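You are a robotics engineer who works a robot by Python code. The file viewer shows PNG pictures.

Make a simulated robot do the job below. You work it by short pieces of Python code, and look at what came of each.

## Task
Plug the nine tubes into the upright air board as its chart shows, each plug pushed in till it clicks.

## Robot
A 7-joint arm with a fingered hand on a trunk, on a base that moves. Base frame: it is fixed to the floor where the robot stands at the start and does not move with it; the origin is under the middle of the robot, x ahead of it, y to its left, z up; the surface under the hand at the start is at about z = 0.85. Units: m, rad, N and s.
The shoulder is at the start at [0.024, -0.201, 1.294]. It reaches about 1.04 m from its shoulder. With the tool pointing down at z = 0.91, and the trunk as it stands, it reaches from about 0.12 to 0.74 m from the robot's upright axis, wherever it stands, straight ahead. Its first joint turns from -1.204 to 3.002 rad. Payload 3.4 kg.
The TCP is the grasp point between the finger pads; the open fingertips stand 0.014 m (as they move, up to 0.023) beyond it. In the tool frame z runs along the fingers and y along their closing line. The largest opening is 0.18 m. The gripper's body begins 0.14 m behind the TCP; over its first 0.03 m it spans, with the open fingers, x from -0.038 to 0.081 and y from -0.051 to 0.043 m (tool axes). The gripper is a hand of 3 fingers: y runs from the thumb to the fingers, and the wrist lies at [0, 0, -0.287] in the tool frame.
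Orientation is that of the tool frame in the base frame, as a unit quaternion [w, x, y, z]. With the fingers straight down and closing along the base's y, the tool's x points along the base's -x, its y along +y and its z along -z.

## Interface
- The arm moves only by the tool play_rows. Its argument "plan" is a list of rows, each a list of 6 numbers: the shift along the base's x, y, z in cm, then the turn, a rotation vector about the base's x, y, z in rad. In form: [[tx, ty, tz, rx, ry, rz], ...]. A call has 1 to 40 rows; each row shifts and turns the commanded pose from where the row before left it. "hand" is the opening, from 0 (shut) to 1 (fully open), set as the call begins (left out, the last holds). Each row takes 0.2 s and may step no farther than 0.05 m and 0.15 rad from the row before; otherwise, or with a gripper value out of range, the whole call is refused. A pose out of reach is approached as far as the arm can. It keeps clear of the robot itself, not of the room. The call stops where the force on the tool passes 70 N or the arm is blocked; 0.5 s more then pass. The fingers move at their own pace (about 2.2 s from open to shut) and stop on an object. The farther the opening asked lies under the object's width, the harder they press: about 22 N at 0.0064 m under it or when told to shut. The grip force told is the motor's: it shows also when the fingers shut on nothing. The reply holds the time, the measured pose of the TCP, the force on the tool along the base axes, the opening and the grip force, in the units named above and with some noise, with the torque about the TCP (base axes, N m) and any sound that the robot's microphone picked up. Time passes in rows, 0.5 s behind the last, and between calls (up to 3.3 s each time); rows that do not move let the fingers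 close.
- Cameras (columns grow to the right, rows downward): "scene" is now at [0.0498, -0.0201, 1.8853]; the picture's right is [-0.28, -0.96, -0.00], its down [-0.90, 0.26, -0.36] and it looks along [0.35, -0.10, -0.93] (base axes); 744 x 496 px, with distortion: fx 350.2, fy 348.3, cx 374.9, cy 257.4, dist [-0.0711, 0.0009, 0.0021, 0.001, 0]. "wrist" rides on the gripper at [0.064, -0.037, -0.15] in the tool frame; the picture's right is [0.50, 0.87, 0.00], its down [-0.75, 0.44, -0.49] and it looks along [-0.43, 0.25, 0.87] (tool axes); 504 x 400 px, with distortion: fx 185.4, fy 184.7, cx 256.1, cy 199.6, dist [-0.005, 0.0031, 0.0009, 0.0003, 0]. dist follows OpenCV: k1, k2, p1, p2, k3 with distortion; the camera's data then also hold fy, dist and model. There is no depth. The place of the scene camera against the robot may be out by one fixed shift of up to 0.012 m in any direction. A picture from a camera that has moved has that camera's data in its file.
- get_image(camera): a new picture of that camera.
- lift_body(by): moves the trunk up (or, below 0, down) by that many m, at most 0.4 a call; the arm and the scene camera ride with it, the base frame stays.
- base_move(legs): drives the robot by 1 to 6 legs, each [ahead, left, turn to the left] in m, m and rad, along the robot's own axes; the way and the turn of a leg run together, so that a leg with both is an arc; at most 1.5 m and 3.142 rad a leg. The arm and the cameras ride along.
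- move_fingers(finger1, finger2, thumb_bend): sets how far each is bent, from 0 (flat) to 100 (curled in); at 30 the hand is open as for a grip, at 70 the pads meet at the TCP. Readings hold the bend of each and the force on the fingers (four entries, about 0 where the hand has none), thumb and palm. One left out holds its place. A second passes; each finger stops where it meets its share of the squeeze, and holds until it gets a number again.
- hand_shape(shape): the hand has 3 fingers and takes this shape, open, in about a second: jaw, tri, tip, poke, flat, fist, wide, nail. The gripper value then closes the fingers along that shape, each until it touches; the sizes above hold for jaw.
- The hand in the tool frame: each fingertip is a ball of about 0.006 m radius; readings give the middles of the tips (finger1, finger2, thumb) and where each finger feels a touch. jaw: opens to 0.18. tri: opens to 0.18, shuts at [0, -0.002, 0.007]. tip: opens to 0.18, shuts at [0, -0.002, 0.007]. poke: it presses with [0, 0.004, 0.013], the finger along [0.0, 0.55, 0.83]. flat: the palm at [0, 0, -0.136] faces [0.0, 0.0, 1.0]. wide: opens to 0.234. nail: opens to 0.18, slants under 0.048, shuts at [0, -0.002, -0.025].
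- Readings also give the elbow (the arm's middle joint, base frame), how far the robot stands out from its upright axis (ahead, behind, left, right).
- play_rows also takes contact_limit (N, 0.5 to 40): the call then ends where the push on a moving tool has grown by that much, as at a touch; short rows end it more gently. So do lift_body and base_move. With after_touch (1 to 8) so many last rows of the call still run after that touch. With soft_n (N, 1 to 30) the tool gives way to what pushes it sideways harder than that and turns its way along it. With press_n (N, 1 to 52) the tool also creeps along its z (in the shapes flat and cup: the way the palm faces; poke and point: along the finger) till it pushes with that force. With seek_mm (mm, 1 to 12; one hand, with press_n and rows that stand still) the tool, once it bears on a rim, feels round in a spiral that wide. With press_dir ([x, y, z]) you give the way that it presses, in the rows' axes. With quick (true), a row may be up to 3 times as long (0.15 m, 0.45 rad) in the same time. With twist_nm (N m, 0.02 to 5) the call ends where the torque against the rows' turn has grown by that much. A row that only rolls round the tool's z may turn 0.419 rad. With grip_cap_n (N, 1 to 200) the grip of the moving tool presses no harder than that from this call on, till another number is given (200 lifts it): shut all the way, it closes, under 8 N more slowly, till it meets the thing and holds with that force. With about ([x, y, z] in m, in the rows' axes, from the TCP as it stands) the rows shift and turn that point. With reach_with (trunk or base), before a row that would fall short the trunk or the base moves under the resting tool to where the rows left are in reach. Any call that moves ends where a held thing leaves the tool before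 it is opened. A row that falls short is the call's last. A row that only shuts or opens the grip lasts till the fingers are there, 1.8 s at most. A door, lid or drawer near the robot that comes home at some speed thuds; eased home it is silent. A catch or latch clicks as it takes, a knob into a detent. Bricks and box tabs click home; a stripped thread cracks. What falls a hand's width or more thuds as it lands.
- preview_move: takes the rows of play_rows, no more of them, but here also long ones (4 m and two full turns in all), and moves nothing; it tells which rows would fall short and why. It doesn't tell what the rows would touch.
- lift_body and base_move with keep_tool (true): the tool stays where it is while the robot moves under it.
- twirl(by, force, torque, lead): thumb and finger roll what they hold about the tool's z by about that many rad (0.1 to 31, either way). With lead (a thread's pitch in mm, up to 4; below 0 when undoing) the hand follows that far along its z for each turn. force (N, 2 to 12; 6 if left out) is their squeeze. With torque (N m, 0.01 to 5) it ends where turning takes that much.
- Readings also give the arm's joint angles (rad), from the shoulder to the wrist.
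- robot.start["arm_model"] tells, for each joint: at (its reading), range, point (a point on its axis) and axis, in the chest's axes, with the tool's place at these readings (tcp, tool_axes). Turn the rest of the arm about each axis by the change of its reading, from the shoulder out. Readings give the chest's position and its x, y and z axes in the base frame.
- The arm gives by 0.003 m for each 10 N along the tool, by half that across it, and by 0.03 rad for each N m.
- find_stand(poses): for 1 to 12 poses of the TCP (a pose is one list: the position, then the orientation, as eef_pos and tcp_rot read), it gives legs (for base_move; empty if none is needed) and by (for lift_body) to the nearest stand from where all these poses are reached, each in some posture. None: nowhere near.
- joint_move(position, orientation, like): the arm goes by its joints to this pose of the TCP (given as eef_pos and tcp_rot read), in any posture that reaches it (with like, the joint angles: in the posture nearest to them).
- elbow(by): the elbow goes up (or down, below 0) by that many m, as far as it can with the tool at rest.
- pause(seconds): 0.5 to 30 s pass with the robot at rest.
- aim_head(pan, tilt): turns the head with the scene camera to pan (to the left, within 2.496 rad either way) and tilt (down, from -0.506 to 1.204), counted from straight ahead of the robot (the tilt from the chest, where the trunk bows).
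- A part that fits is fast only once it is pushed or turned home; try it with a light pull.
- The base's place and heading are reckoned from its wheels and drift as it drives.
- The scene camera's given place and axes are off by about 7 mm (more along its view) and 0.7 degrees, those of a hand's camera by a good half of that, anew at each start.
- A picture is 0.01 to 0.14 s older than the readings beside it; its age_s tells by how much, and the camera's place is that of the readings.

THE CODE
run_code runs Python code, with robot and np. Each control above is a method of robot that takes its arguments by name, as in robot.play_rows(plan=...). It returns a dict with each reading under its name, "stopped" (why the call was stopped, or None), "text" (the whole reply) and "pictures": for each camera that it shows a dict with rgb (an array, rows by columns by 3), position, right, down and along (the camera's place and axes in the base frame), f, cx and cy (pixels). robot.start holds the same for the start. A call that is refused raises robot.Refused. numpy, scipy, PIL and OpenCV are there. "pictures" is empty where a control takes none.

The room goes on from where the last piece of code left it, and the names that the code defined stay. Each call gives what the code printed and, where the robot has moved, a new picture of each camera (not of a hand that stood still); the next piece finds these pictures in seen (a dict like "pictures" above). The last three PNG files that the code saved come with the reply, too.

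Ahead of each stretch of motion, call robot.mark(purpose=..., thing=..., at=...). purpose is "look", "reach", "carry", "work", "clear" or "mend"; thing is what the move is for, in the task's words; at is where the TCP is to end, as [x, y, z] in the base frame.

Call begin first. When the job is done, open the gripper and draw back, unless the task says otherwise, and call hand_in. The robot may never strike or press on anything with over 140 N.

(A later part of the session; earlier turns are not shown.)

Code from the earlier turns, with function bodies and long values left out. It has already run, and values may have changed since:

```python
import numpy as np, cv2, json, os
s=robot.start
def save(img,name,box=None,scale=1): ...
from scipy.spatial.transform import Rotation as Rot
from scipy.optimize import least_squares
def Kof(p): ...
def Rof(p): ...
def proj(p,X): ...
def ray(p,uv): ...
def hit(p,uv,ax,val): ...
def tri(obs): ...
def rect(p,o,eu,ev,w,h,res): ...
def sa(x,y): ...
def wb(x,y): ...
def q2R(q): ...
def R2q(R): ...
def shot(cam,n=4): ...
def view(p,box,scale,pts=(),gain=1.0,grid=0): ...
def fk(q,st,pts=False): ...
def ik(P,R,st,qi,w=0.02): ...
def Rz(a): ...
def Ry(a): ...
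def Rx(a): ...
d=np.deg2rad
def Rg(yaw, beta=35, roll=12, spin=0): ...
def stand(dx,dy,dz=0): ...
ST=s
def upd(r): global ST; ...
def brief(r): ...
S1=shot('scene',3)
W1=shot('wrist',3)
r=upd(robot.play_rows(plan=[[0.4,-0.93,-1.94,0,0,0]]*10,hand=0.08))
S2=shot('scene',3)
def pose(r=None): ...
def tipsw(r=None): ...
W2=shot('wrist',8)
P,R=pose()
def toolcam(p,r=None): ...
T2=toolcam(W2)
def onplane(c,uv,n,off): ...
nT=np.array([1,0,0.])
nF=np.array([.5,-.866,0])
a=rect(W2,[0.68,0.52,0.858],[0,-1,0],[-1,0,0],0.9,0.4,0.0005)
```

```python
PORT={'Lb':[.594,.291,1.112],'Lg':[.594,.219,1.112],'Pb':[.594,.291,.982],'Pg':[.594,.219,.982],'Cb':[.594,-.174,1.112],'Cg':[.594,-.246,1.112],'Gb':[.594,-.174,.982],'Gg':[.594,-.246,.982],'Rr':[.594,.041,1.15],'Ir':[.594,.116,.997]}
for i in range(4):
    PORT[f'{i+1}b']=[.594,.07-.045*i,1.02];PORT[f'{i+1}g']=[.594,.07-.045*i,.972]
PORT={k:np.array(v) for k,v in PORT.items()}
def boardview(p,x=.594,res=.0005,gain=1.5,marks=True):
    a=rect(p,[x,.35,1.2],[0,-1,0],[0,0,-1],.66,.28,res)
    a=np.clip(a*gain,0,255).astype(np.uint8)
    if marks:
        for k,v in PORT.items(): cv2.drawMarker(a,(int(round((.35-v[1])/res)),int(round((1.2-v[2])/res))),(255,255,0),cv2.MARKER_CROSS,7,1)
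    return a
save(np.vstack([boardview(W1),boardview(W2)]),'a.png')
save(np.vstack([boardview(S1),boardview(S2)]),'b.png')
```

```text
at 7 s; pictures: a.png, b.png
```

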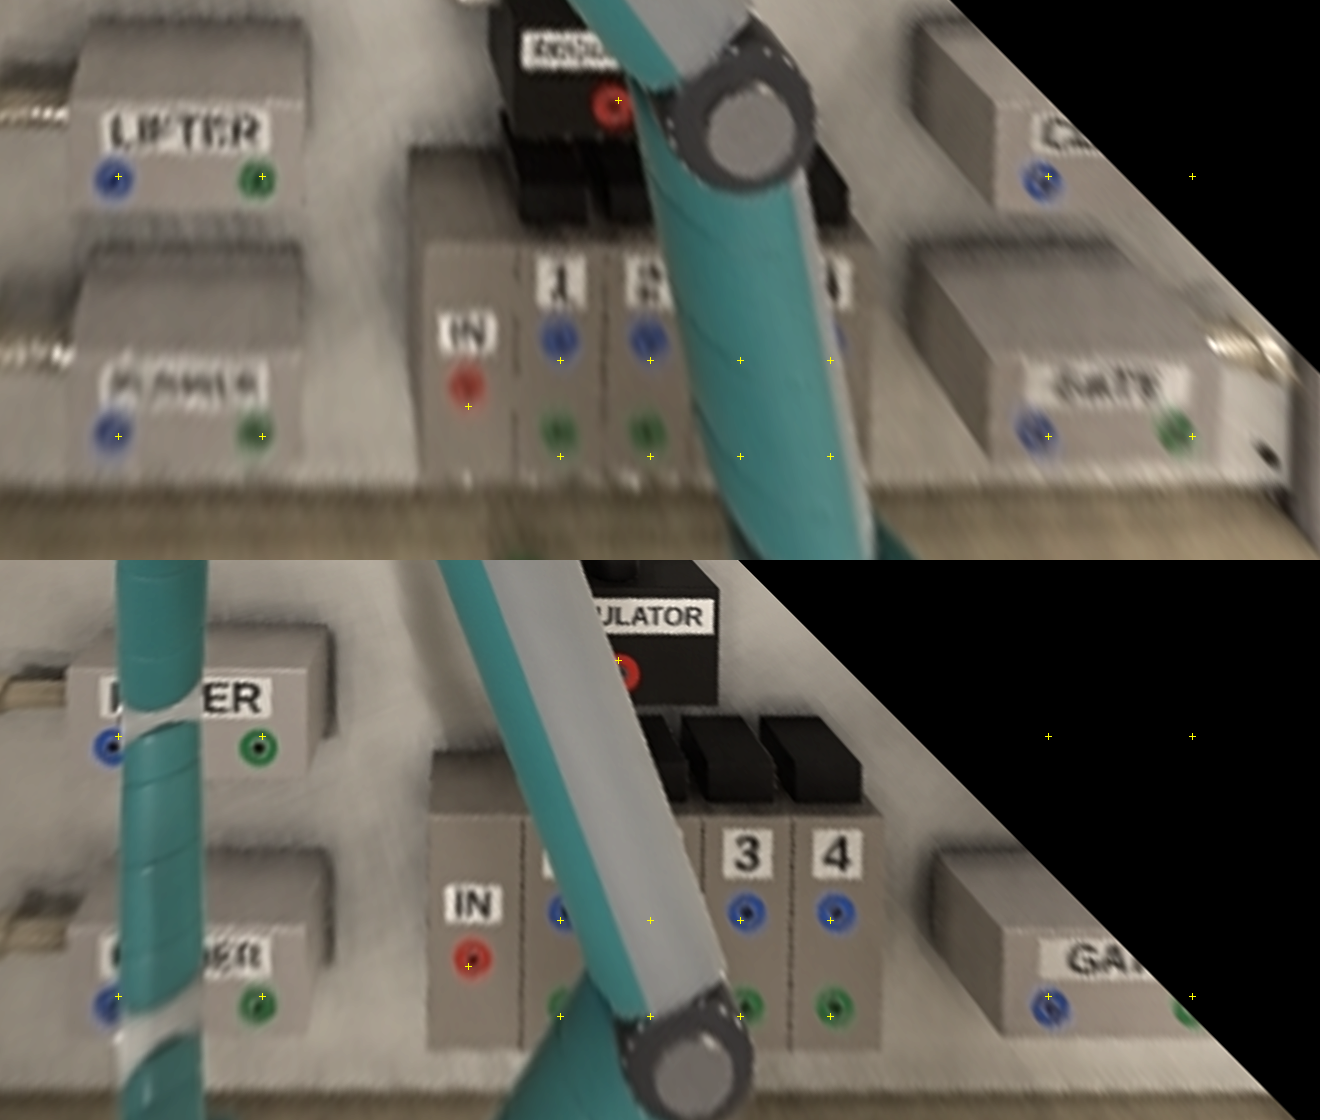

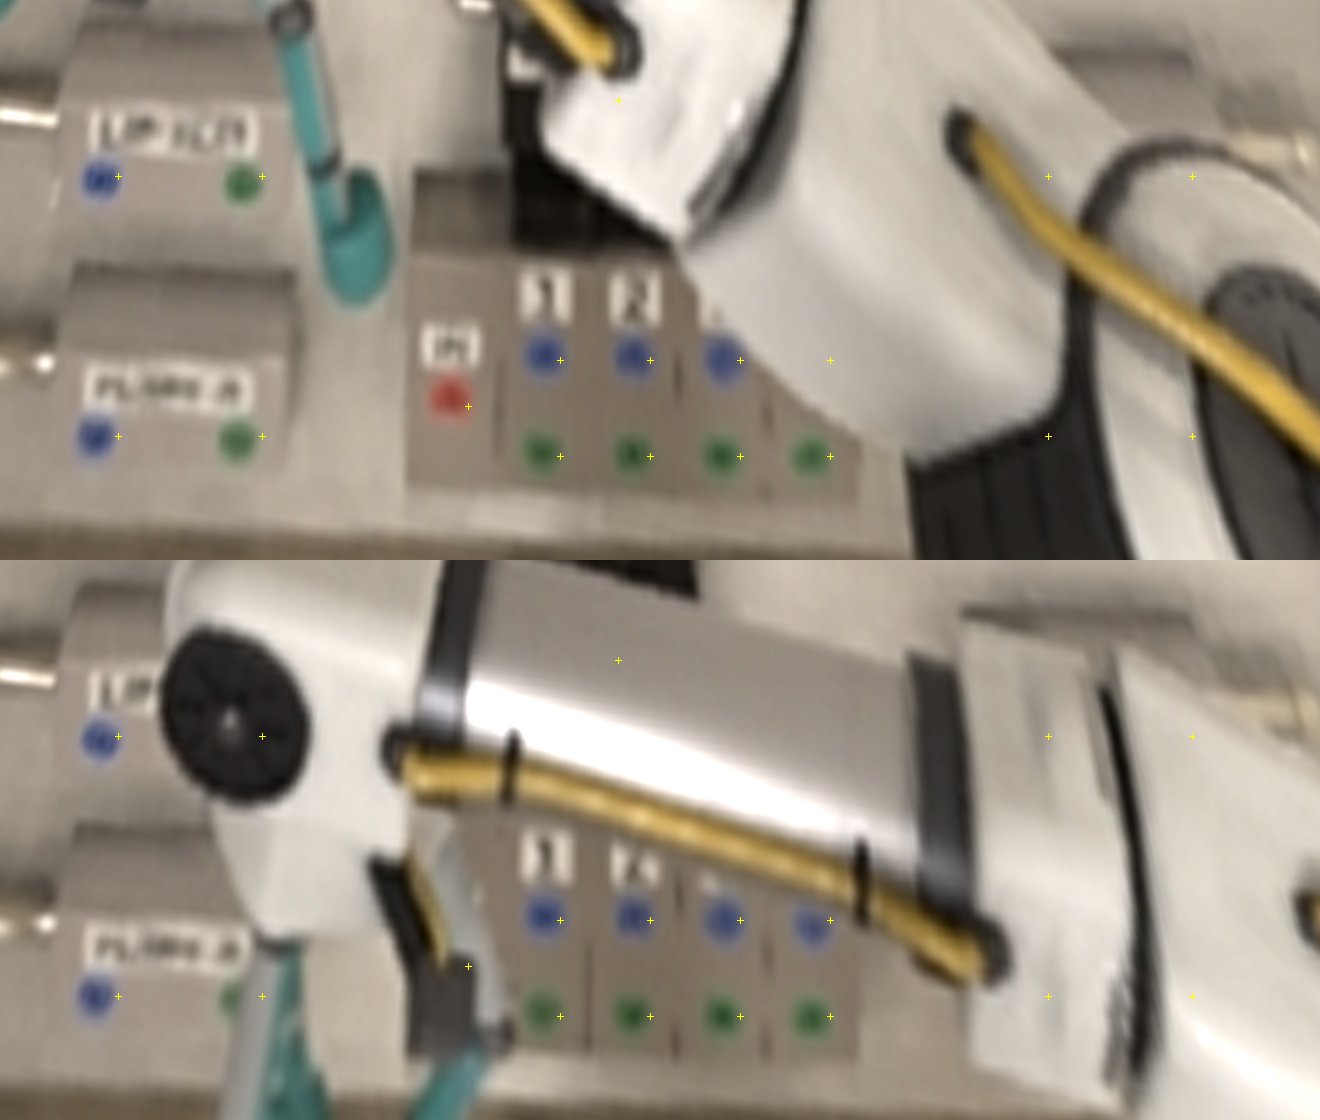

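```python
from scipy.interpolate import CubicSpline, PchipInterpolator
from scipy.spatial.transform import Slerp, RotationSpline
from scipy import ndimage as ndi
CAL={'wrist':np.zeros(6),'scene':np.zeros(6)}
def cal(p,c=None):
    if c is None: c=CAL['wrist' if p['f']<250 else 'scene']
    q=dict(p);M=Rof(p);q['position']=np.array(p['position'])+c[:3]@M
    q['right'],q['down'],q['along']=Rot.from_rotvec(c[3:]).as_matrix()@M;return q
def colscore(im,c):
    f=im.astype(float)+6;r,g,b=f[...,0],f[...,1],f[...,2]
    if c=='g': return np.log(g/np.maximum(r,b))
    if c=='b': return np.log(b/np.maximum(r,g))
    return np.log(r/np.maximum(g,b))
RING=0.0095
def detport(p,k,search=0.012,dbg=False):
    X=PORT[k];res=.0004;h=0.028
    uv=proj(p,X)
    if not np.isfinite(uv).all() or uv[0]<8 or uv[1]<8 or uv[0]>p['rgb'].shape[1]-8 or uv[1]>p['rgb'].shape[0]-8: return None
    a=rect(p,X+[0,h,h],[0,-1,0],[0,0,-1],2*h,2*h,res).astype(float)
    # linear chroma score
    r,g,b=a[...,0],a[...,1],a[...,2]
    sc={'g':g-r*.9-b*.1+0,'b':b-r*.5-g*.5,'r':r-g*.5-b*.5}[k[1]]
    n=a.shape[0];yy,xx=np.mgrid[:n,:n]
    kr=int(.014/res);ky,kx=np.mgrid[-kr:kr+1,-kr:kr+1];rr=np.hypot(kx,ky)*res
    K=((rr<RING)&(rr>.004)).astype(float);K/=K.sum();K2=((rr>RING+.001)&(rr<.014)).astype(float);K-=K2/K2.sum()
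    C=cv2.filter2D(sc,-1,K);C[np.hypot(xx-h/res,yy-h/res)*res>search]=-1e9
    iy,ix=np.unravel_index(C.argmax(),C.shape)
    if C[iy,ix]<6: return None
    c=np.array([ix,iy],float);ang=np.linspace(0,2*np.pi,36,endpoint=False);rad=np.arange(.005,.0145,.0002)/res
    for it in range(2):
        prof=ndi.map_coordinates(sc,[c[1]+np.outer(np.sin(ang),rad),c[0]+np.outer(np.cos(ang),rad)],order=1)
        hi=prof[:,4:14].max(1);lo=prof[:,-8:].mean(1);mh,ml=np.median(hi),np.median(lo)
        pts=[]
        for j in range(36):
            if abs(lo[j]-ml)>.35*(mh-ml) or hi[j]-lo[j]<.55*(mh-ml): continue
            th=(hi[j]+lo[j])/2;i0=4+prof[j,4:14].argmax();w=np.where(prof[j,i0:]<th)[0]
            if len(w)==0 or w[0]==0: continue
            i=i0+w[0];f=(prof[j,i-1]-th)/(prof[j,i-1]-prof[j,i]);e=rad[i-1]+f*(rad[1]-rad[0])
            pts.append(c+e*np.array([np.cos(ang[j]),np.sin(ang[j])]))
        if len(pts)<27: return None
        pts=np.array(pts)
        o=least_squares(lambda v:np.hypot(*(pts-v[:2]).T)-v[2],[*c,RING/res],loss='soft_l1',f_scale=.7);c=o.x[:2]
    rms=np.sqrt(np.mean(o.fun**2))*res;R_=o.x[2]*res
    if rms>.0009 or not .008<R_<.0108: return None
    Y=X+[0,h-c[0]*res,h-c[1]*res]
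    return proj(p,Y),Y,R_,rms
OBS=[];VIEWS=[]
def addview(p,search=0.012,skip=(),quiet=False):
    q=cal(p);i=len(VIEWS);VIEWS.append(p);out={}
    for k in PORT:
        if k in skip: continue
        o=detport(q,k,search)
        if o is not None:
            OBS.append((i,k,o[0]));out[k]=o
            if not quiet: print(' ',k,((o[1]-PORT[k])*1000).round(1)[1:],round(o[2]*1000,1),round(o[3]*1000,2),end=';')
    if not quiet: print()
    return out
for p in (W1,W2): addview(p,0.016)
def rows_for(way,P0=None,R0=None,v=0.04,w=0.12,nmin=3):
    # way: list of (P,R); smooth path through them
    if P0 is None: P0,R0=pose()
    Ps=np.array([P0]+[np.array(a,float) for a,b in way]);Rs=[R0]+[b for a,b in way]
    seg=[max(np.linalg.norm(Ps[i+1]-Ps[i])/v,np.linalg.norm(Rot.from_matrix(Rs[i+1]@Rs[i].T).as_rotvec())/w,.6) for i in range(len(way))]
    T=np.r_[0,np.cumsum(seg)]
    sp=PchipInterpolator(T,Ps) if len(way)>1 else (lambda t:Ps[0]+np.outer(t/T[-1],Ps[1]-Ps[0]))
    sl=Slerp(T,Rot.from_matrix(Rs))
    n=max(nmin,int(np.ceil(T[-1]))+2)
    while True:
        wv=np.minimum(1,np.minimum((np.arange(n)+.8)/2.5,(n-np.arange(n)-.3)/2.8));t=np.r_[0,np.cumsum(wv)];t=np.clip(t/t[-1]*T[-1],0,T[-1])
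        P=sp(t);Rr=sl(t);dP=np.diff(P,axis=0);dR=(Rr[1:]*Rr[:-1].inv()).as_rotvec()
        if np.linalg.norm(dP,axis=1).max()<min(.049,v*1.25) and np.linalg.norm(dR,axis=1).max()<min(.148,w*1.25): break
        n+=1
    return np.c_[dP*100,dR].round(5).tolist()
def go(way,v=0.04,w=0.12,show=True,**kw):
    rows=rows_for(way,v=v,w=w)
    while rows:
        r=upd(robot.play_rows(plan=rows[:40],**kw));rows=rows[40:]
        if r['stopped']: break
    P,R=pose()
    if show: brief(r);print('  err mm',((P-way[-1][0])*1000).round(1),'deg',np.rad2deg(Rot.from_matrix(R@way[-1][1].T).as_rotvec()).round(2))
    return r
def prev(way):
    rows=rows_for(way);print(len(rows),robot.preview_move(plan=rows[:40])['text'])
Rh=Rg(75,30,-10,180);print(Rh)
prev([((.52,.06,.97),Rh)])
```

```text
Lb [ 2.2 -1.5] 9.8 0.22;  Lg [ 2.8 -2. ] 9.7 0.3;  Pb [3.  1.9] 9.9 0.24;  Pg [3.6 1.6] 9.9 0.3;  Cb [ 3.4 -2.4] 9.9 0.83;  Gb [6.  1.7] 10.0 0.68;  Rr [ 2.4 -3. ] 10.5 0.39;  Ir [ 0.8 10.3] 9.8 0.33;  1b [0.  9.8] 9.8 0.38;  1g [ 0.5 11.7] 10.0 0.47;  2b [ 0.9 10.1] 9.8 0.45;  2g [ 1.1 12.1] 9.7 0.43;
  Lg [ 1.8 -5.7] 9.7 0.17;  Pg [ 2.5 -4.5] 9.8 0.32;  Gb [-1.1 -5.8] 10.1 0.66;  Ir [-2.1  3.8] 10.1 0.36;  3b [-3.3  3.8] 10.0 0.42;  4b [-3.   3.6] 9.9 0.52;  4g [-2.1  4.5] 10.1 0.6;
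[[ 0.2241  0.9288  0.2952]
 [ 0.8365 -0.3388  0.4307]
 [ 0.5     0.1504 -0.8529]]
19 every row is in reach
fingertips at the last pose, as now bent (base frame): [[0.529, 0.069, 0.97], [0.525, 0.049, 0.959], [0.508, 0.067, 0.961]]
at 7 s; pictures: scene, wrist
```

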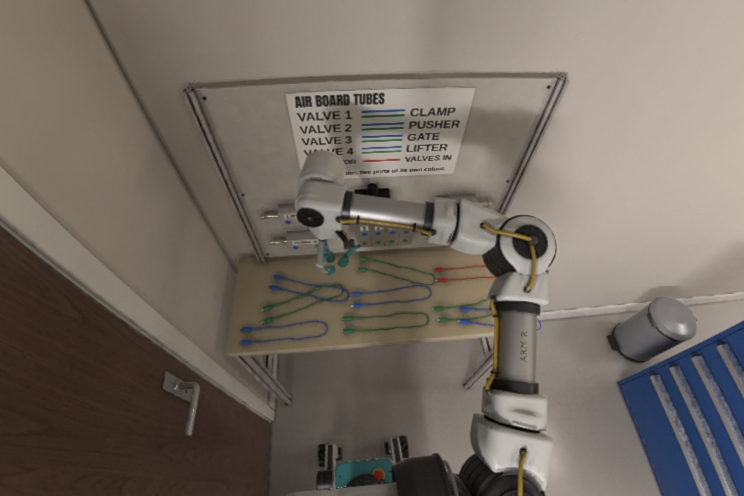

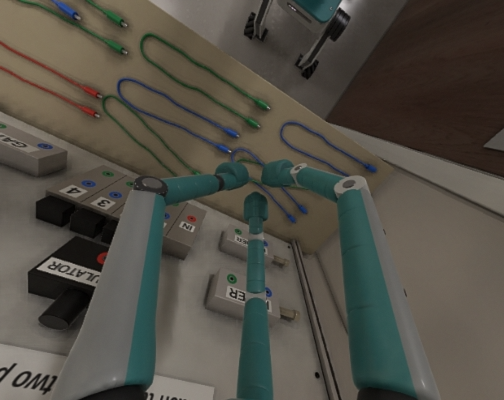

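```python
robot.mark(purpose='reach',thing='green tube plug',at=[.51,.06,.98])
r=go([((.51,.06,.98),Rh)])
W3=shot('wrist',5);addview(W3,0.016)
save(view(W3,(0,0,504,400),3,tipsw(),1.5),'a.png')
def tabview(p,x1=.68,y1=.52,h=.4,w=1.0,res=.0006,z=.858,gain=1.5,pts=(),grid=.05):
    a=rect(p,[x1,y1,z],[0,-1,0],[-1,0,0],w,h,res);a=np.clip(a*gain,0,255).astype(np.uint8)
    for y in np.arange(np.floor(y1/grid+1e-6)*grid,y1-w,-grid):
        c=int(round((y1-y)/res));cv2.line(a,(c,0),(c,7),(255,255,0),1);cv2.putText(a,'%.2f'%y,(c-14,19),0,.38,(255,255,0),1)
    for x in np.arange(np.floor(x1/grid+1e-6)*grid,x1-h,-grid):
        c=int(round((x1-x)/res));cv2.line(a,(0,c),(7,c),(255,255,0),1);cv2.putText(a,'%.2f'%x,(9,c+4),0,.38,(255,255,0),1)
    for X in pts: cv2.drawMarker(a,(int(round((y1-X[1])/res)),int(round((x1-X[0])/res))),(255,255,0),cv2.MARKER_CROSS,7,1)
    return a
save(tabview(W3),'b.png')
```

```text
{'t': 11.0, 'stopped': None, 'eef_pos': [0.5074, 0.0585, 0.9795], 'ft_force': [1.0, -0.2, 0.5], 'moment': [-0.03, -0.01, 0.0], 'finger_gap': 0.0149, 'grip_force': 0.1, 'bend': [67.0, 67.0, 67.0], 'finger forces': [0.1, 0.1, 0.1, 0.0, 0.0, 0.1], 'fingertips': [[0.0122, 0.0061, 0.0065], [-0.012, 0.007, 0.0068], [-0.0006, -0.0141, 0.0078]], 'joint angles': [1.641, 0.754, -1.847, 1.843, 1.457, -0.794, 1.438]}
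  >> joints allow a turn about the tool's z of: [1.571, -4.363]
  err mm [-2.6 -1.5 -0.5] deg [-0.13  0.14  0.03]
  Pg [  4.2 -12.6] 9.7 0.31;  Ir [-1.9 -1.7] 9.7 0.09;  2g [-6. -0.] 9.7 0.14;  3g [-7.5  0.5] 9.7 0.2;  4b [-8.8  2.3] 9.6 0.37;  4g [-9.   1.1] 9.9 0.28;
at 11 s; pictures: scene, wrist, a.png, b.png
```

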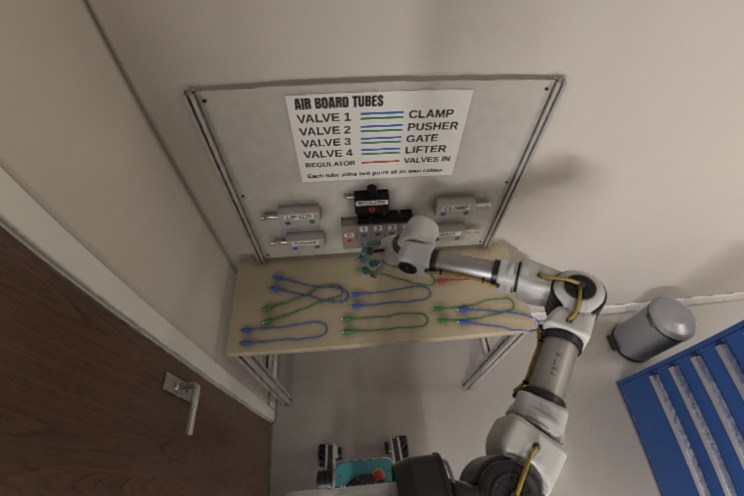

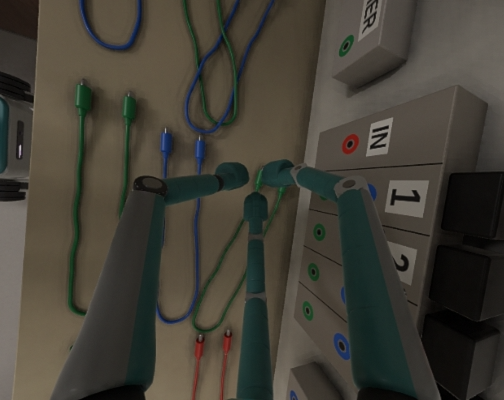

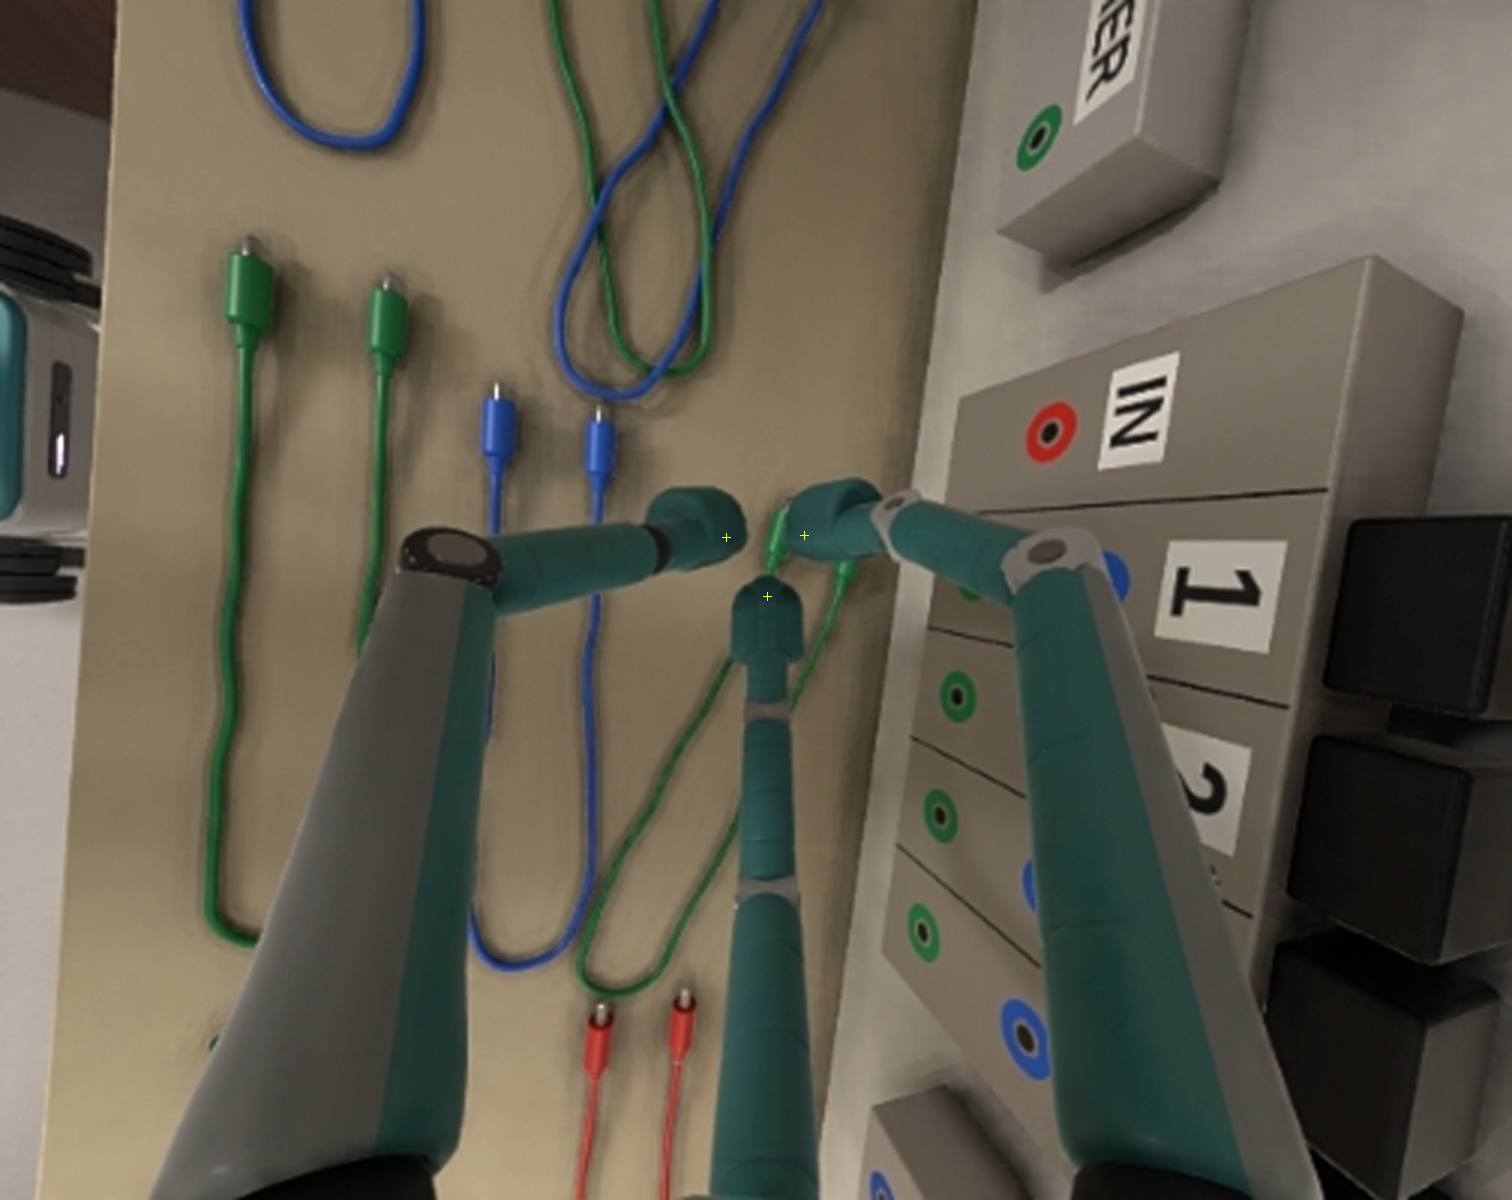

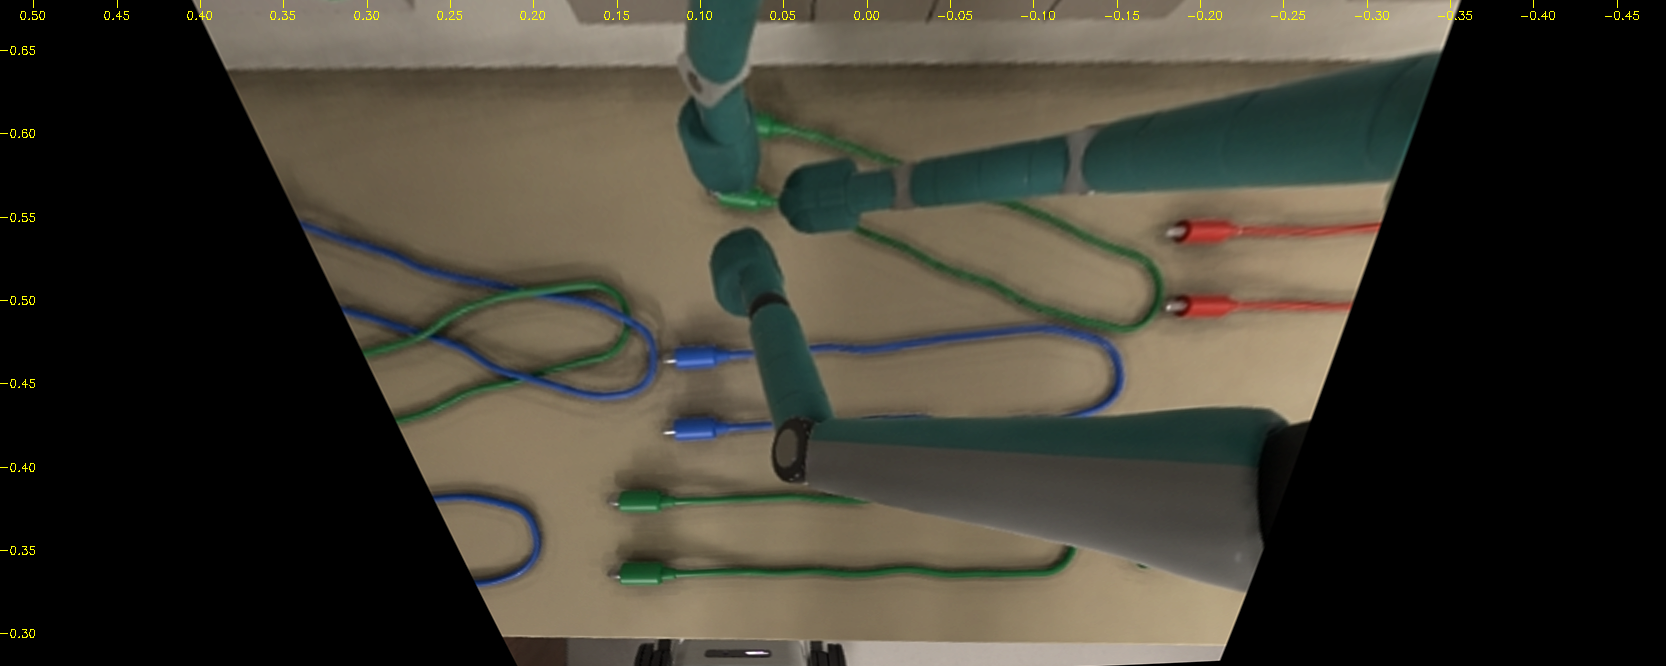

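```python
KEYS=list(PORT);PRI={k:v.copy() for k,v in PORT.items()}
GRP={k:(0 if k[0] in 'LPCG' else 2 if k[0]=='R' else 1) for k in KEYS}
TOUCH=[]   # (key, xyz, sigma3) from real contacts
def unpack(v):
    c=v[:6];x0,psi,dv,dr=v[6:10];yz=v[10:10+2*len(KEYS)].reshape(-1,2)
    pt={k:np.array([x0+psi*yz[i,0]+[0,dv,dr][GRP[k]],*yz[i]]) for i,k in enumerate(KEYS)}
    return c,pt,v[10+2*len(KEYS):].reshape(-1,6)
def bundle(verbose=True,sp=.0005,sr=.0015):
    global BAV
    used=sorted({o[0] for o in OBS});ix={j:i for i,j in enumerate(used)}
    byv={j:[o for o in OBS if o[0]==j] for j in used}
    def f(v):
        c,pt,dv=unpack(v);res=[]
        for j in used:
            q=cal(VIEWS[j],c+dv[ix[j]]);X=np.array([pt[o[1]] for o in byv[j]]);uv=np.array([o[2] for o in byv[j]])
            res.append(((proj(q,X)-uv)/.3).ravel())
        res+= [c[:3]/.003,c[3:]/.006,[v[7]/.02,v[8]/.001,v[9]/.001],(dv/([sp]*3+[sr]*3)).ravel()]
        res.append(np.array([(pt[k]-PRI[k])[1:]/.03 for k in KEYS]).ravel())
        e=[]
        for a,b in [('Lb','Lg'),('Lb','Cb'),('Cb','Cg'),('Pb','Pg'),('Pb','Gb'),('Gb','Gg')]+[(f'{i}{c_}',f'{i+1}{c_}') for i in (1,2,3) for c_ in 'bg']: e.append(pt[a][2]-pt[b][2])
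        for a,b in [('Lb','Pb'),('Lg','Pg'),('Cb','Gb'),('Cg','Gg')]+[(f'{i}b',f'{i}g') for i in (1,2,3,4)]: e.append(pt[a][1]-pt[b][1])
        y=lambda k:pt[k][1]
        e+=[y('1b')-2*y('2b')+y('3b'),y('2b')-2*y('3b')+y('4b'),y('Lb')-y('Lg')-y('Cb')+y('Cg')]
        res.append(np.array(e)/.0007)
        return np.concatenate(res)
    v0=np.r_[CAL['wrist'],PORT['Pg'][0],0,0,0,np.array([PORT[k][1:] for k in KEYS]).ravel(),np.zeros(6*len(used))]
    o=least_squares(f,v0,loss='soft_l1',x_scale=.001);c,pt,dv=unpack(o.x);BAV=o.x
    CAL['wrist']=c;PORT.update(pt)
    if verbose:
        sd=np.sqrt(np.diag(np.linalg.inv(o.jac.T@o.jac)))
        print('cal',c*1000,'sd',sd[:10]*1000,'plane',o.x[6:10]);print('rms px',np.sqrt(np.mean(o.fun[:2*len(OBS)]**2))*.3,'view corr max',np.abs(dv).max(0)*1000)
        print({k:v.round(4).tolist() for k,v in PORT.items()})
bundle()
def toolpose(p):
    M=Rof(p);R=M.T@MOUNT_R;return np.array(p['position'])-R@MOUNT_P,R
MOUNT_P=np.array([0.064,-0.037,-0.15])
mm=[]
for r_ in (s,ST):
    T=toolcam(r_['pictures']['wrist'],r_);print(T['position'],Rof(T).ravel());mm.append(Rof(T))
MOUNT_R=Rot.from_matrix(mm).mean().as_matrix()
print(toolpose(W3)[0],pose()[0],toolpose(seen['wrist'])[0])
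```

```text
cal [  1.1144   1.5532   0.3029 -14.0083   1.8413  -3.3287] sd [1.1926 1.3146 2.7739 3.1285 3.5049 5.5081 1.7595 6.7732 0.7657 0.9991] plane [ 0.5895  0.0007 -0.0004 -0.    ]
rms px 0.0462972244025419 view corr max [0.0396 0.2352 0.058  0.8745 0.124  0.6759]
{'Lb': [0.5897, 0.2908, 1.106], 'Lg': [0.5897, 0.2192, 1.1059], 'Pb': [0.5897, 0.2909, 0.9767], 'Pg': [0.5897, 0.2192, 0.9766], 'Cb': [0.5894, -0.1757, 1.1061], 'Cg': [0.5894, -0.2474, 1.1061], 'Gb': [0.5894, -0.1758, 0.9768], 'Gg': [0.5894, -0.2474, 0.9768], 'Rr': [0.5896, 0.0408, 1.144], 'Ir': [0.5892, 0.1128, 1.001], '1b': [0.5892, 0.0662, 1.0247], '1g': [0.5892, 0.0662, 0.9773], '2b': [0.5892, 0.0215, 1.0248], '2g': [0.5892, 0.0216, 0.9773], '3b': [0.5892, -0.0232, 1.0248], '3g': [0.5892, -0.0231, 0.9773], '4b': [0.5891, -0.0679, 1.0248], '4g': [0.5891, -0.0677, 0.9773]}
[ 0.0634 -0.037  -0.1501] [ 0.4992  0.8665  0.0018 -0.7532  0.435  -0.4934 -0.4284  0.245   0.8698]
Traceback (most recent call last):
  File "code13", line 40, in <module>
    T=toolcam(r_['pictures']['wrist'],r_);print(T['position'],Rof(T).ravel());mm.append(Rof(T))
              ~~~~~~~~~~~~~~^^^^^^^^^
KeyError: 'wrist'
at 11 s; pictures: none, as the robot has not moved
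```

```python
MOUNT_P=np.array([0.0636,-0.0367,-0.150])
a_=np.arcsin(0.4928);rt=np.array([.5,.8660254,0]);al=np.array([-.8660254*np.sin(a_),.5*np.sin(a_),np.cos(a_)])
MOUNT_R=np.array([rt,np.cross(al,rt),al]);print(MOUNT_R)
print(toolpose(W3)[0],pose()[0],np.rad2deg(Rot.from_matrix(toolpose(W3)[1]@pose()[1].T).as_rotvec()))
c2,c3,c1=cal(W2),cal(W3),cal(W1)
save(np.vstack([tabview(c,.50,.2,.2,.2,.00025,z=.856,grid=.02) for c in (c3,)]),'a.png')
save(np.hstack([tabview(c,.50,.2,.2,.2,.00025,z=.856,grid=.02) for c in (c2,c1)]),'b.png')
save(view(W3,(60,65,220,175),9,[],1.6,10),'c.png')
```

```text
[[ 0.5     0.866   0.    ]
 [-0.7536  0.4351 -0.4928]
 [-0.4268  0.2464  0.8701]]
[0.5082 0.0588 0.9796] [0.5074 0.0585 0.9795] [-0.0081  0.0374  0.1324]
at 11 s; pictures: a.png, b.png, c.png
```

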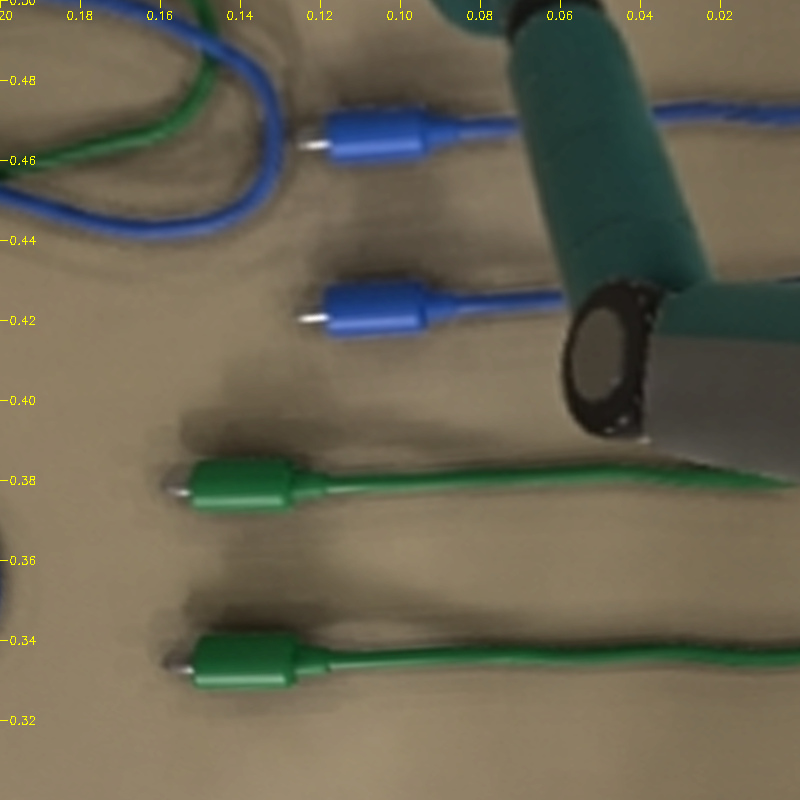

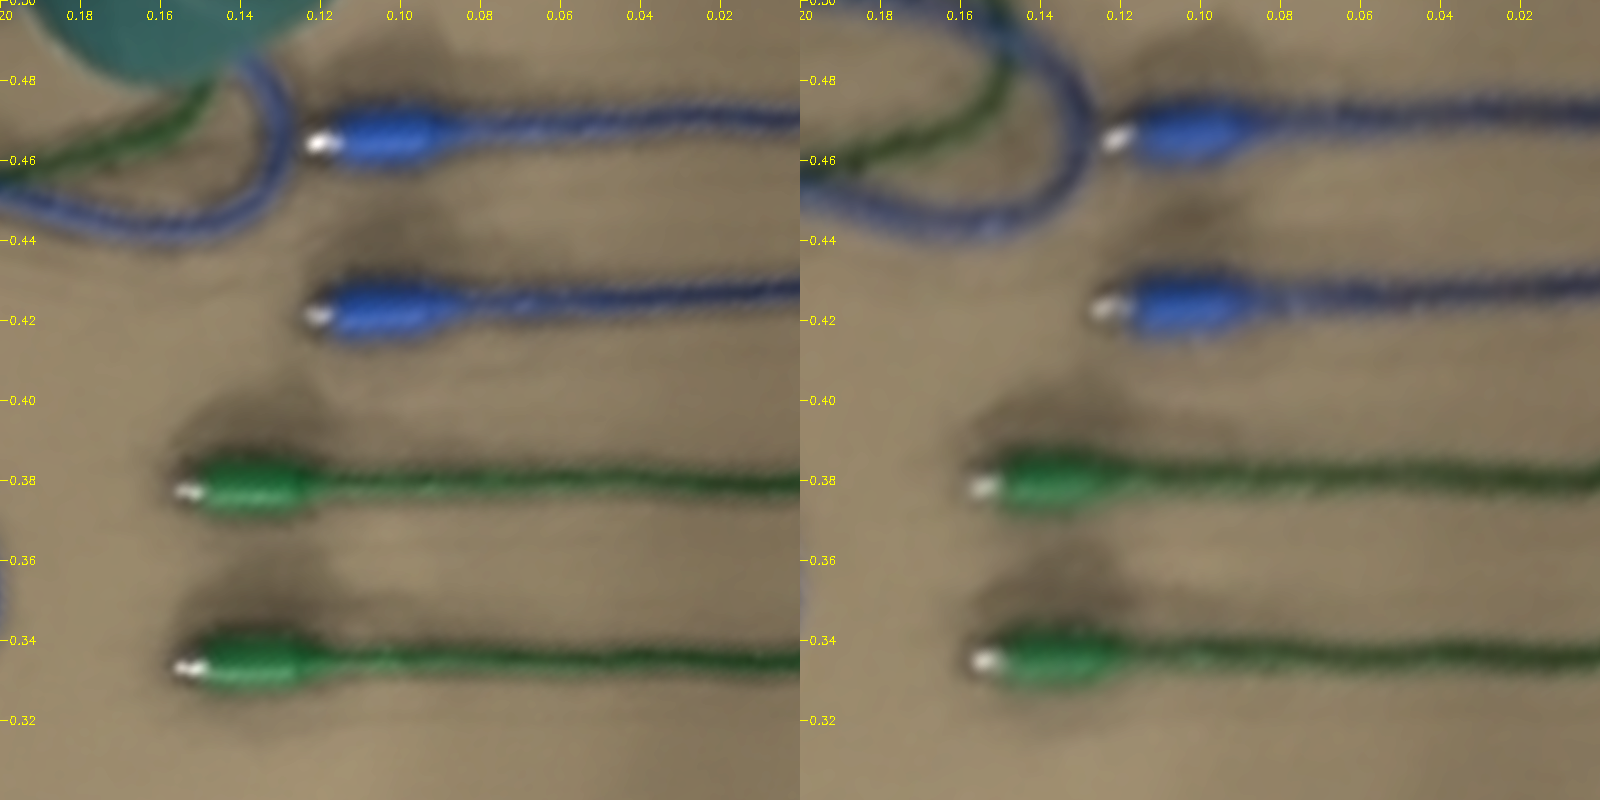

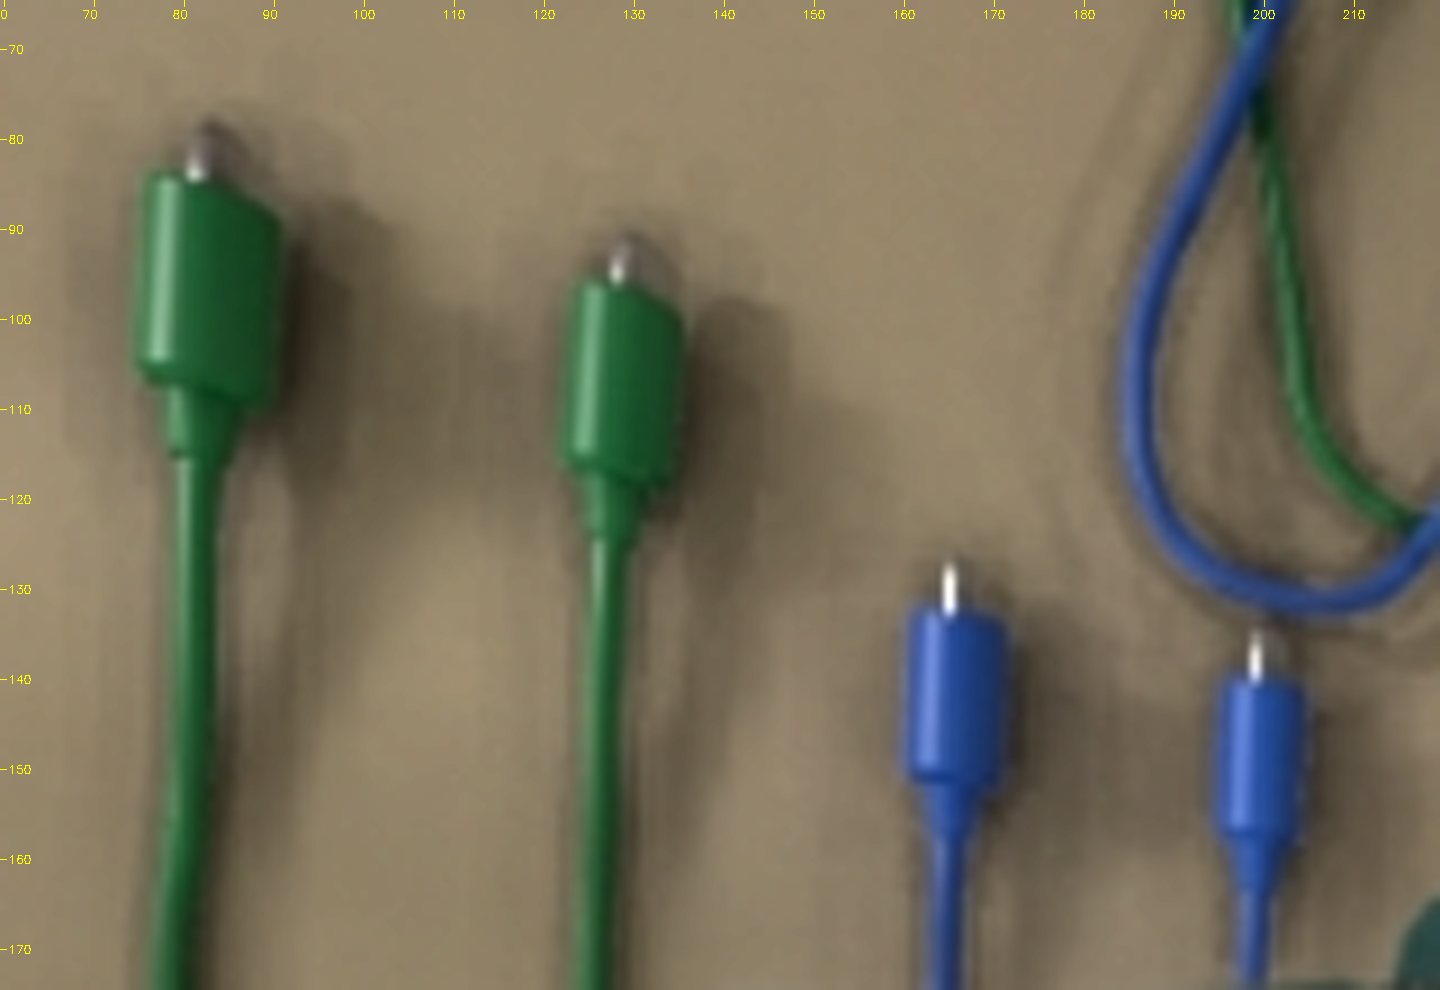

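```python
DIM={'L':.024,'r':.0065,'nose':.008}
def basis(a):
    a=np.array(a,float)/np.linalg.norm(a);u=np.cross([0,0,1.],a)
    if np.linalg.norm(u)<1e-3: u=np.array([0,1.,0])
    u/=np.linalg.norm(u);return a,u,np.cross(a,u)
TH=np.linspace(0,2*np.pi,20,endpoint=False)
def plugpolys(p,C,a,L=None,r=None,nose=False):
    L=L or DIM['L'];r=r or DIM['r'];a,u,v=basis(a);ring=np.outer(np.cos(TH),u)+np.outer(np.sin(TH),v)
    parts=[(L/2,r,-L/2,r),(-L/2,.0036,-L/2-.008,.0025),(-L/2-.008,.0021,-L/2-.014,.0021)]
    if nose: parts.append((L/2,.0033,L/2+DIM['nose'],.003))
    out=[]
    for s0,r0,s1,r1 in parts:
        uv=proj(p,np.vstack([C+s0*a+r0*ring,C+s1*a+r1*ring]))
        h=cv2.convexHull(uv.astype(np.float32),returnPoints=False).ravel();out.append(uv[h])
    return out
def sdpoly(poly,px):
    e=np.roll(poly,-1,0)-poly;n=np.c_[e[:,1],-e[:,0]];n/=np.linalg.norm(n,axis=1,keepdims=True)+1e-12
    if ((poly.mean(0)-poly[0])@n[0])>0: n=-n
    return (px@n.T-(poly*n).sum(1)).max(1)
def fgmap(im,c):
    f=im.astype(float)+4;r,g,b=f[...,0],f[...,1],f[...,2]
    teal=(g/r>1.25)&(b/g>.80)&(b/g<1.16)
    if c=='g': s_=(np.minimum(g-r,(g-b)*1.3)/g+.08)/.52
    elif c=='b': s_=((b-np.maximum(r,g))/b+.15)/.62
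    else: s_=((r-np.maximum(g,b))/r-.14)/.52
    teal=ndi.binary_opening(teal,np.ones((3,3)))
    return np.clip(s_,0,1),~ndi.binary_dilation(teal,iterations=1)
def plugdata(p,c,C,a,extra=None,pad=5):
    F,Wt=fgmap(p['rgb'],c)
    if extra is not None: Wt=Wt&~extra
    pl=plugpolys(p,C,a);al=np.vstack(pl);H,W_=F.shape
    x0,y0=np.maximum(np.floor(al.min(0)-pad-1),0).astype(int);x1,y1=np.minimum(np.ceil(al.max(0)+pad+1),[W_-1,H-1]).astype(int)
    yy,xx=np.mgrid[y0:y1+1,x0:x1+1];px=np.c_[xx.ravel(),yy.ravel()].astype(float)
    near=np.minimum(sdpoly(pl[0],px),sdpoly(pl[1],px)+1)<pad
    k=Wt[yy,xx].ravel()&near
    return px[k],F[yy,xx].ravel()[k]
def plugres(p,dat,C,a,soft=.45,**kw):
    px,F=dat;sd=np.min([sdpoly(q,px) for q in plugpolys(p,C,a,**kw)],0)
    return 1/(1+np.exp(np.clip(sd/soft,-30,30)))-F
def axv(yaw,pitch=0): return np.array([np.cos(d(yaw))*np.cos(d(pitch)),np.sin(d(yaw))*np.cos(d(pitch)),np.sin(d(pitch))])
ZP=.856
def fitplug(ps,c,x,y,yaw,z=None,free=(),pitch=0,quiet=False):
    ps=[cal(p) for p in ps];z=z or ZP
    v=dict(x=x*1e3,y=y*1e3,yaw=yaw,z=z*1e3,pitch=pitch,L=DIM['L']*1e3,r=DIM['r']*1e3);names=['x','y','yaw']+list(free)
    def un(u):
        w=dict(v);w.update(zip(names,u));return np.array([w['x'],w['y'],w['z']])/1e3,axv(w['yaw'],w['pitch']),dict(L=w['L']/1e3,r=w['r']/1e3)
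    u=np.array([v[n] for n in names],float)
    for soft,pad in ((1.5,8),(.7,5),(.45,3.5)):
        C,a,_=un(u);D=[plugdata(p,c,C,a,pad=pad) for p in ps]
        def f(u):
            C,a,kw=un(u);return np.concatenate([plugres(p,dd,C,a,soft,**kw) for p,dd in zip(ps,D)])
        o=least_squares(f,u,diff_step=None,x_scale=1.,loss='soft_l1',f_scale=.3,jac=lambda u:np.array([(f(u+.05*e)-f(u-.05*e))/.1 for e in np.eye(len(u))]).T);u=o.x
    C,a,kw=un(u)
    if not quiet: print('plug',dict(zip(names,u.round(1).tolist())),'rms',np.sqrt(np.mean(o.fun**2)).round(3),len(o.fun))
    return C,a
def showplug(p,C,a,half=30,scale=8,pts=(),gain=1.7):
    q=cal(p);uv=proj(q,C);x0=int(np.clip(uv[0]-half,0,q['rgb'].shape[1]-2*half));y0=int(np.clip(uv[1]-half,0,q['rgb'].shape[0]-2*half))
    im=view(q,(x0,y0,x0+2*half,y0+2*half),scale,pts,gain)
    for pl in plugpolys(q,C,a,nose=True): cv2.polylines(im,[np.round(((pl-[x0,y0]+.5)*scale-.5)*16).astype(np.int32)],True,(255,0,255),1,cv2.LINE_AA,4)
    return im
ims=[]
for c,x,y in [('g',.379,.139),('g',.335,.139),('b',.465,.106),('b',.423,.106)]:
    C,a=fitplug([W1,W2,W3],c,x,y,91,free=('z','L','r'));ims.append(showplug(W3,C,a,22))
for c,x,y in [('r',.541,-.2),('r',.497,-.2)]:
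    C,a=fitplug([W1,W2,W3],c,x,y,91,free=('z','L','r'));ims.append(showplug(W3,C,a,22))
C,a=fitplug([W1,W3],'g',.56,.077,80);ims.append(showplug(W3,C,a,22));ims.append(showplug(W1,C,a,22))
save(np.vstack([np.hstack(ims[:4]),np.hstack(ims[4:])]),'a.png')
```

```text
plug {'x': 379.2, 'y': 137.8, 'yaw': 90.8, 'z': 857.5, 'L': 24.5, 'r': 6.5} rms 0.1 1025
plug {'x': 335.4, 'y': 137.4, 'yaw': 90.6, 'z': 857.0, 'L': 24.4, 'r': 6.5} rms 0.111 1189
plug {'x': 466.1, 'y': 103.9, 'yaw': 94.2, 'z': 858.4, 'L': 26.0, 'r': 6.8} rms 0.104 829
plug {'x': 423.1, 'y': 104.7, 'yaw': 93.1, 'z': 857.1, 'L': 25.8, 'r': 6.8} rms 0.102 901
plug {'x': 540.8, 'y': -196.0, 'yaw': 90.7, 'z': 858.1, 'L': 21.1, 'r': 6.6} rms 0.119 860
plug {'x': 496.6, 'y': -195.3, 'yaw': 90.7, 'z': 859.1, 'L': 20.6, 'r': 6.6} rms 0.121 933
plug {'x': 562.9, 'y': 77.2, 'yaw': 82.0} rms 0.113 399
at 11 s; pictures: a.png
```

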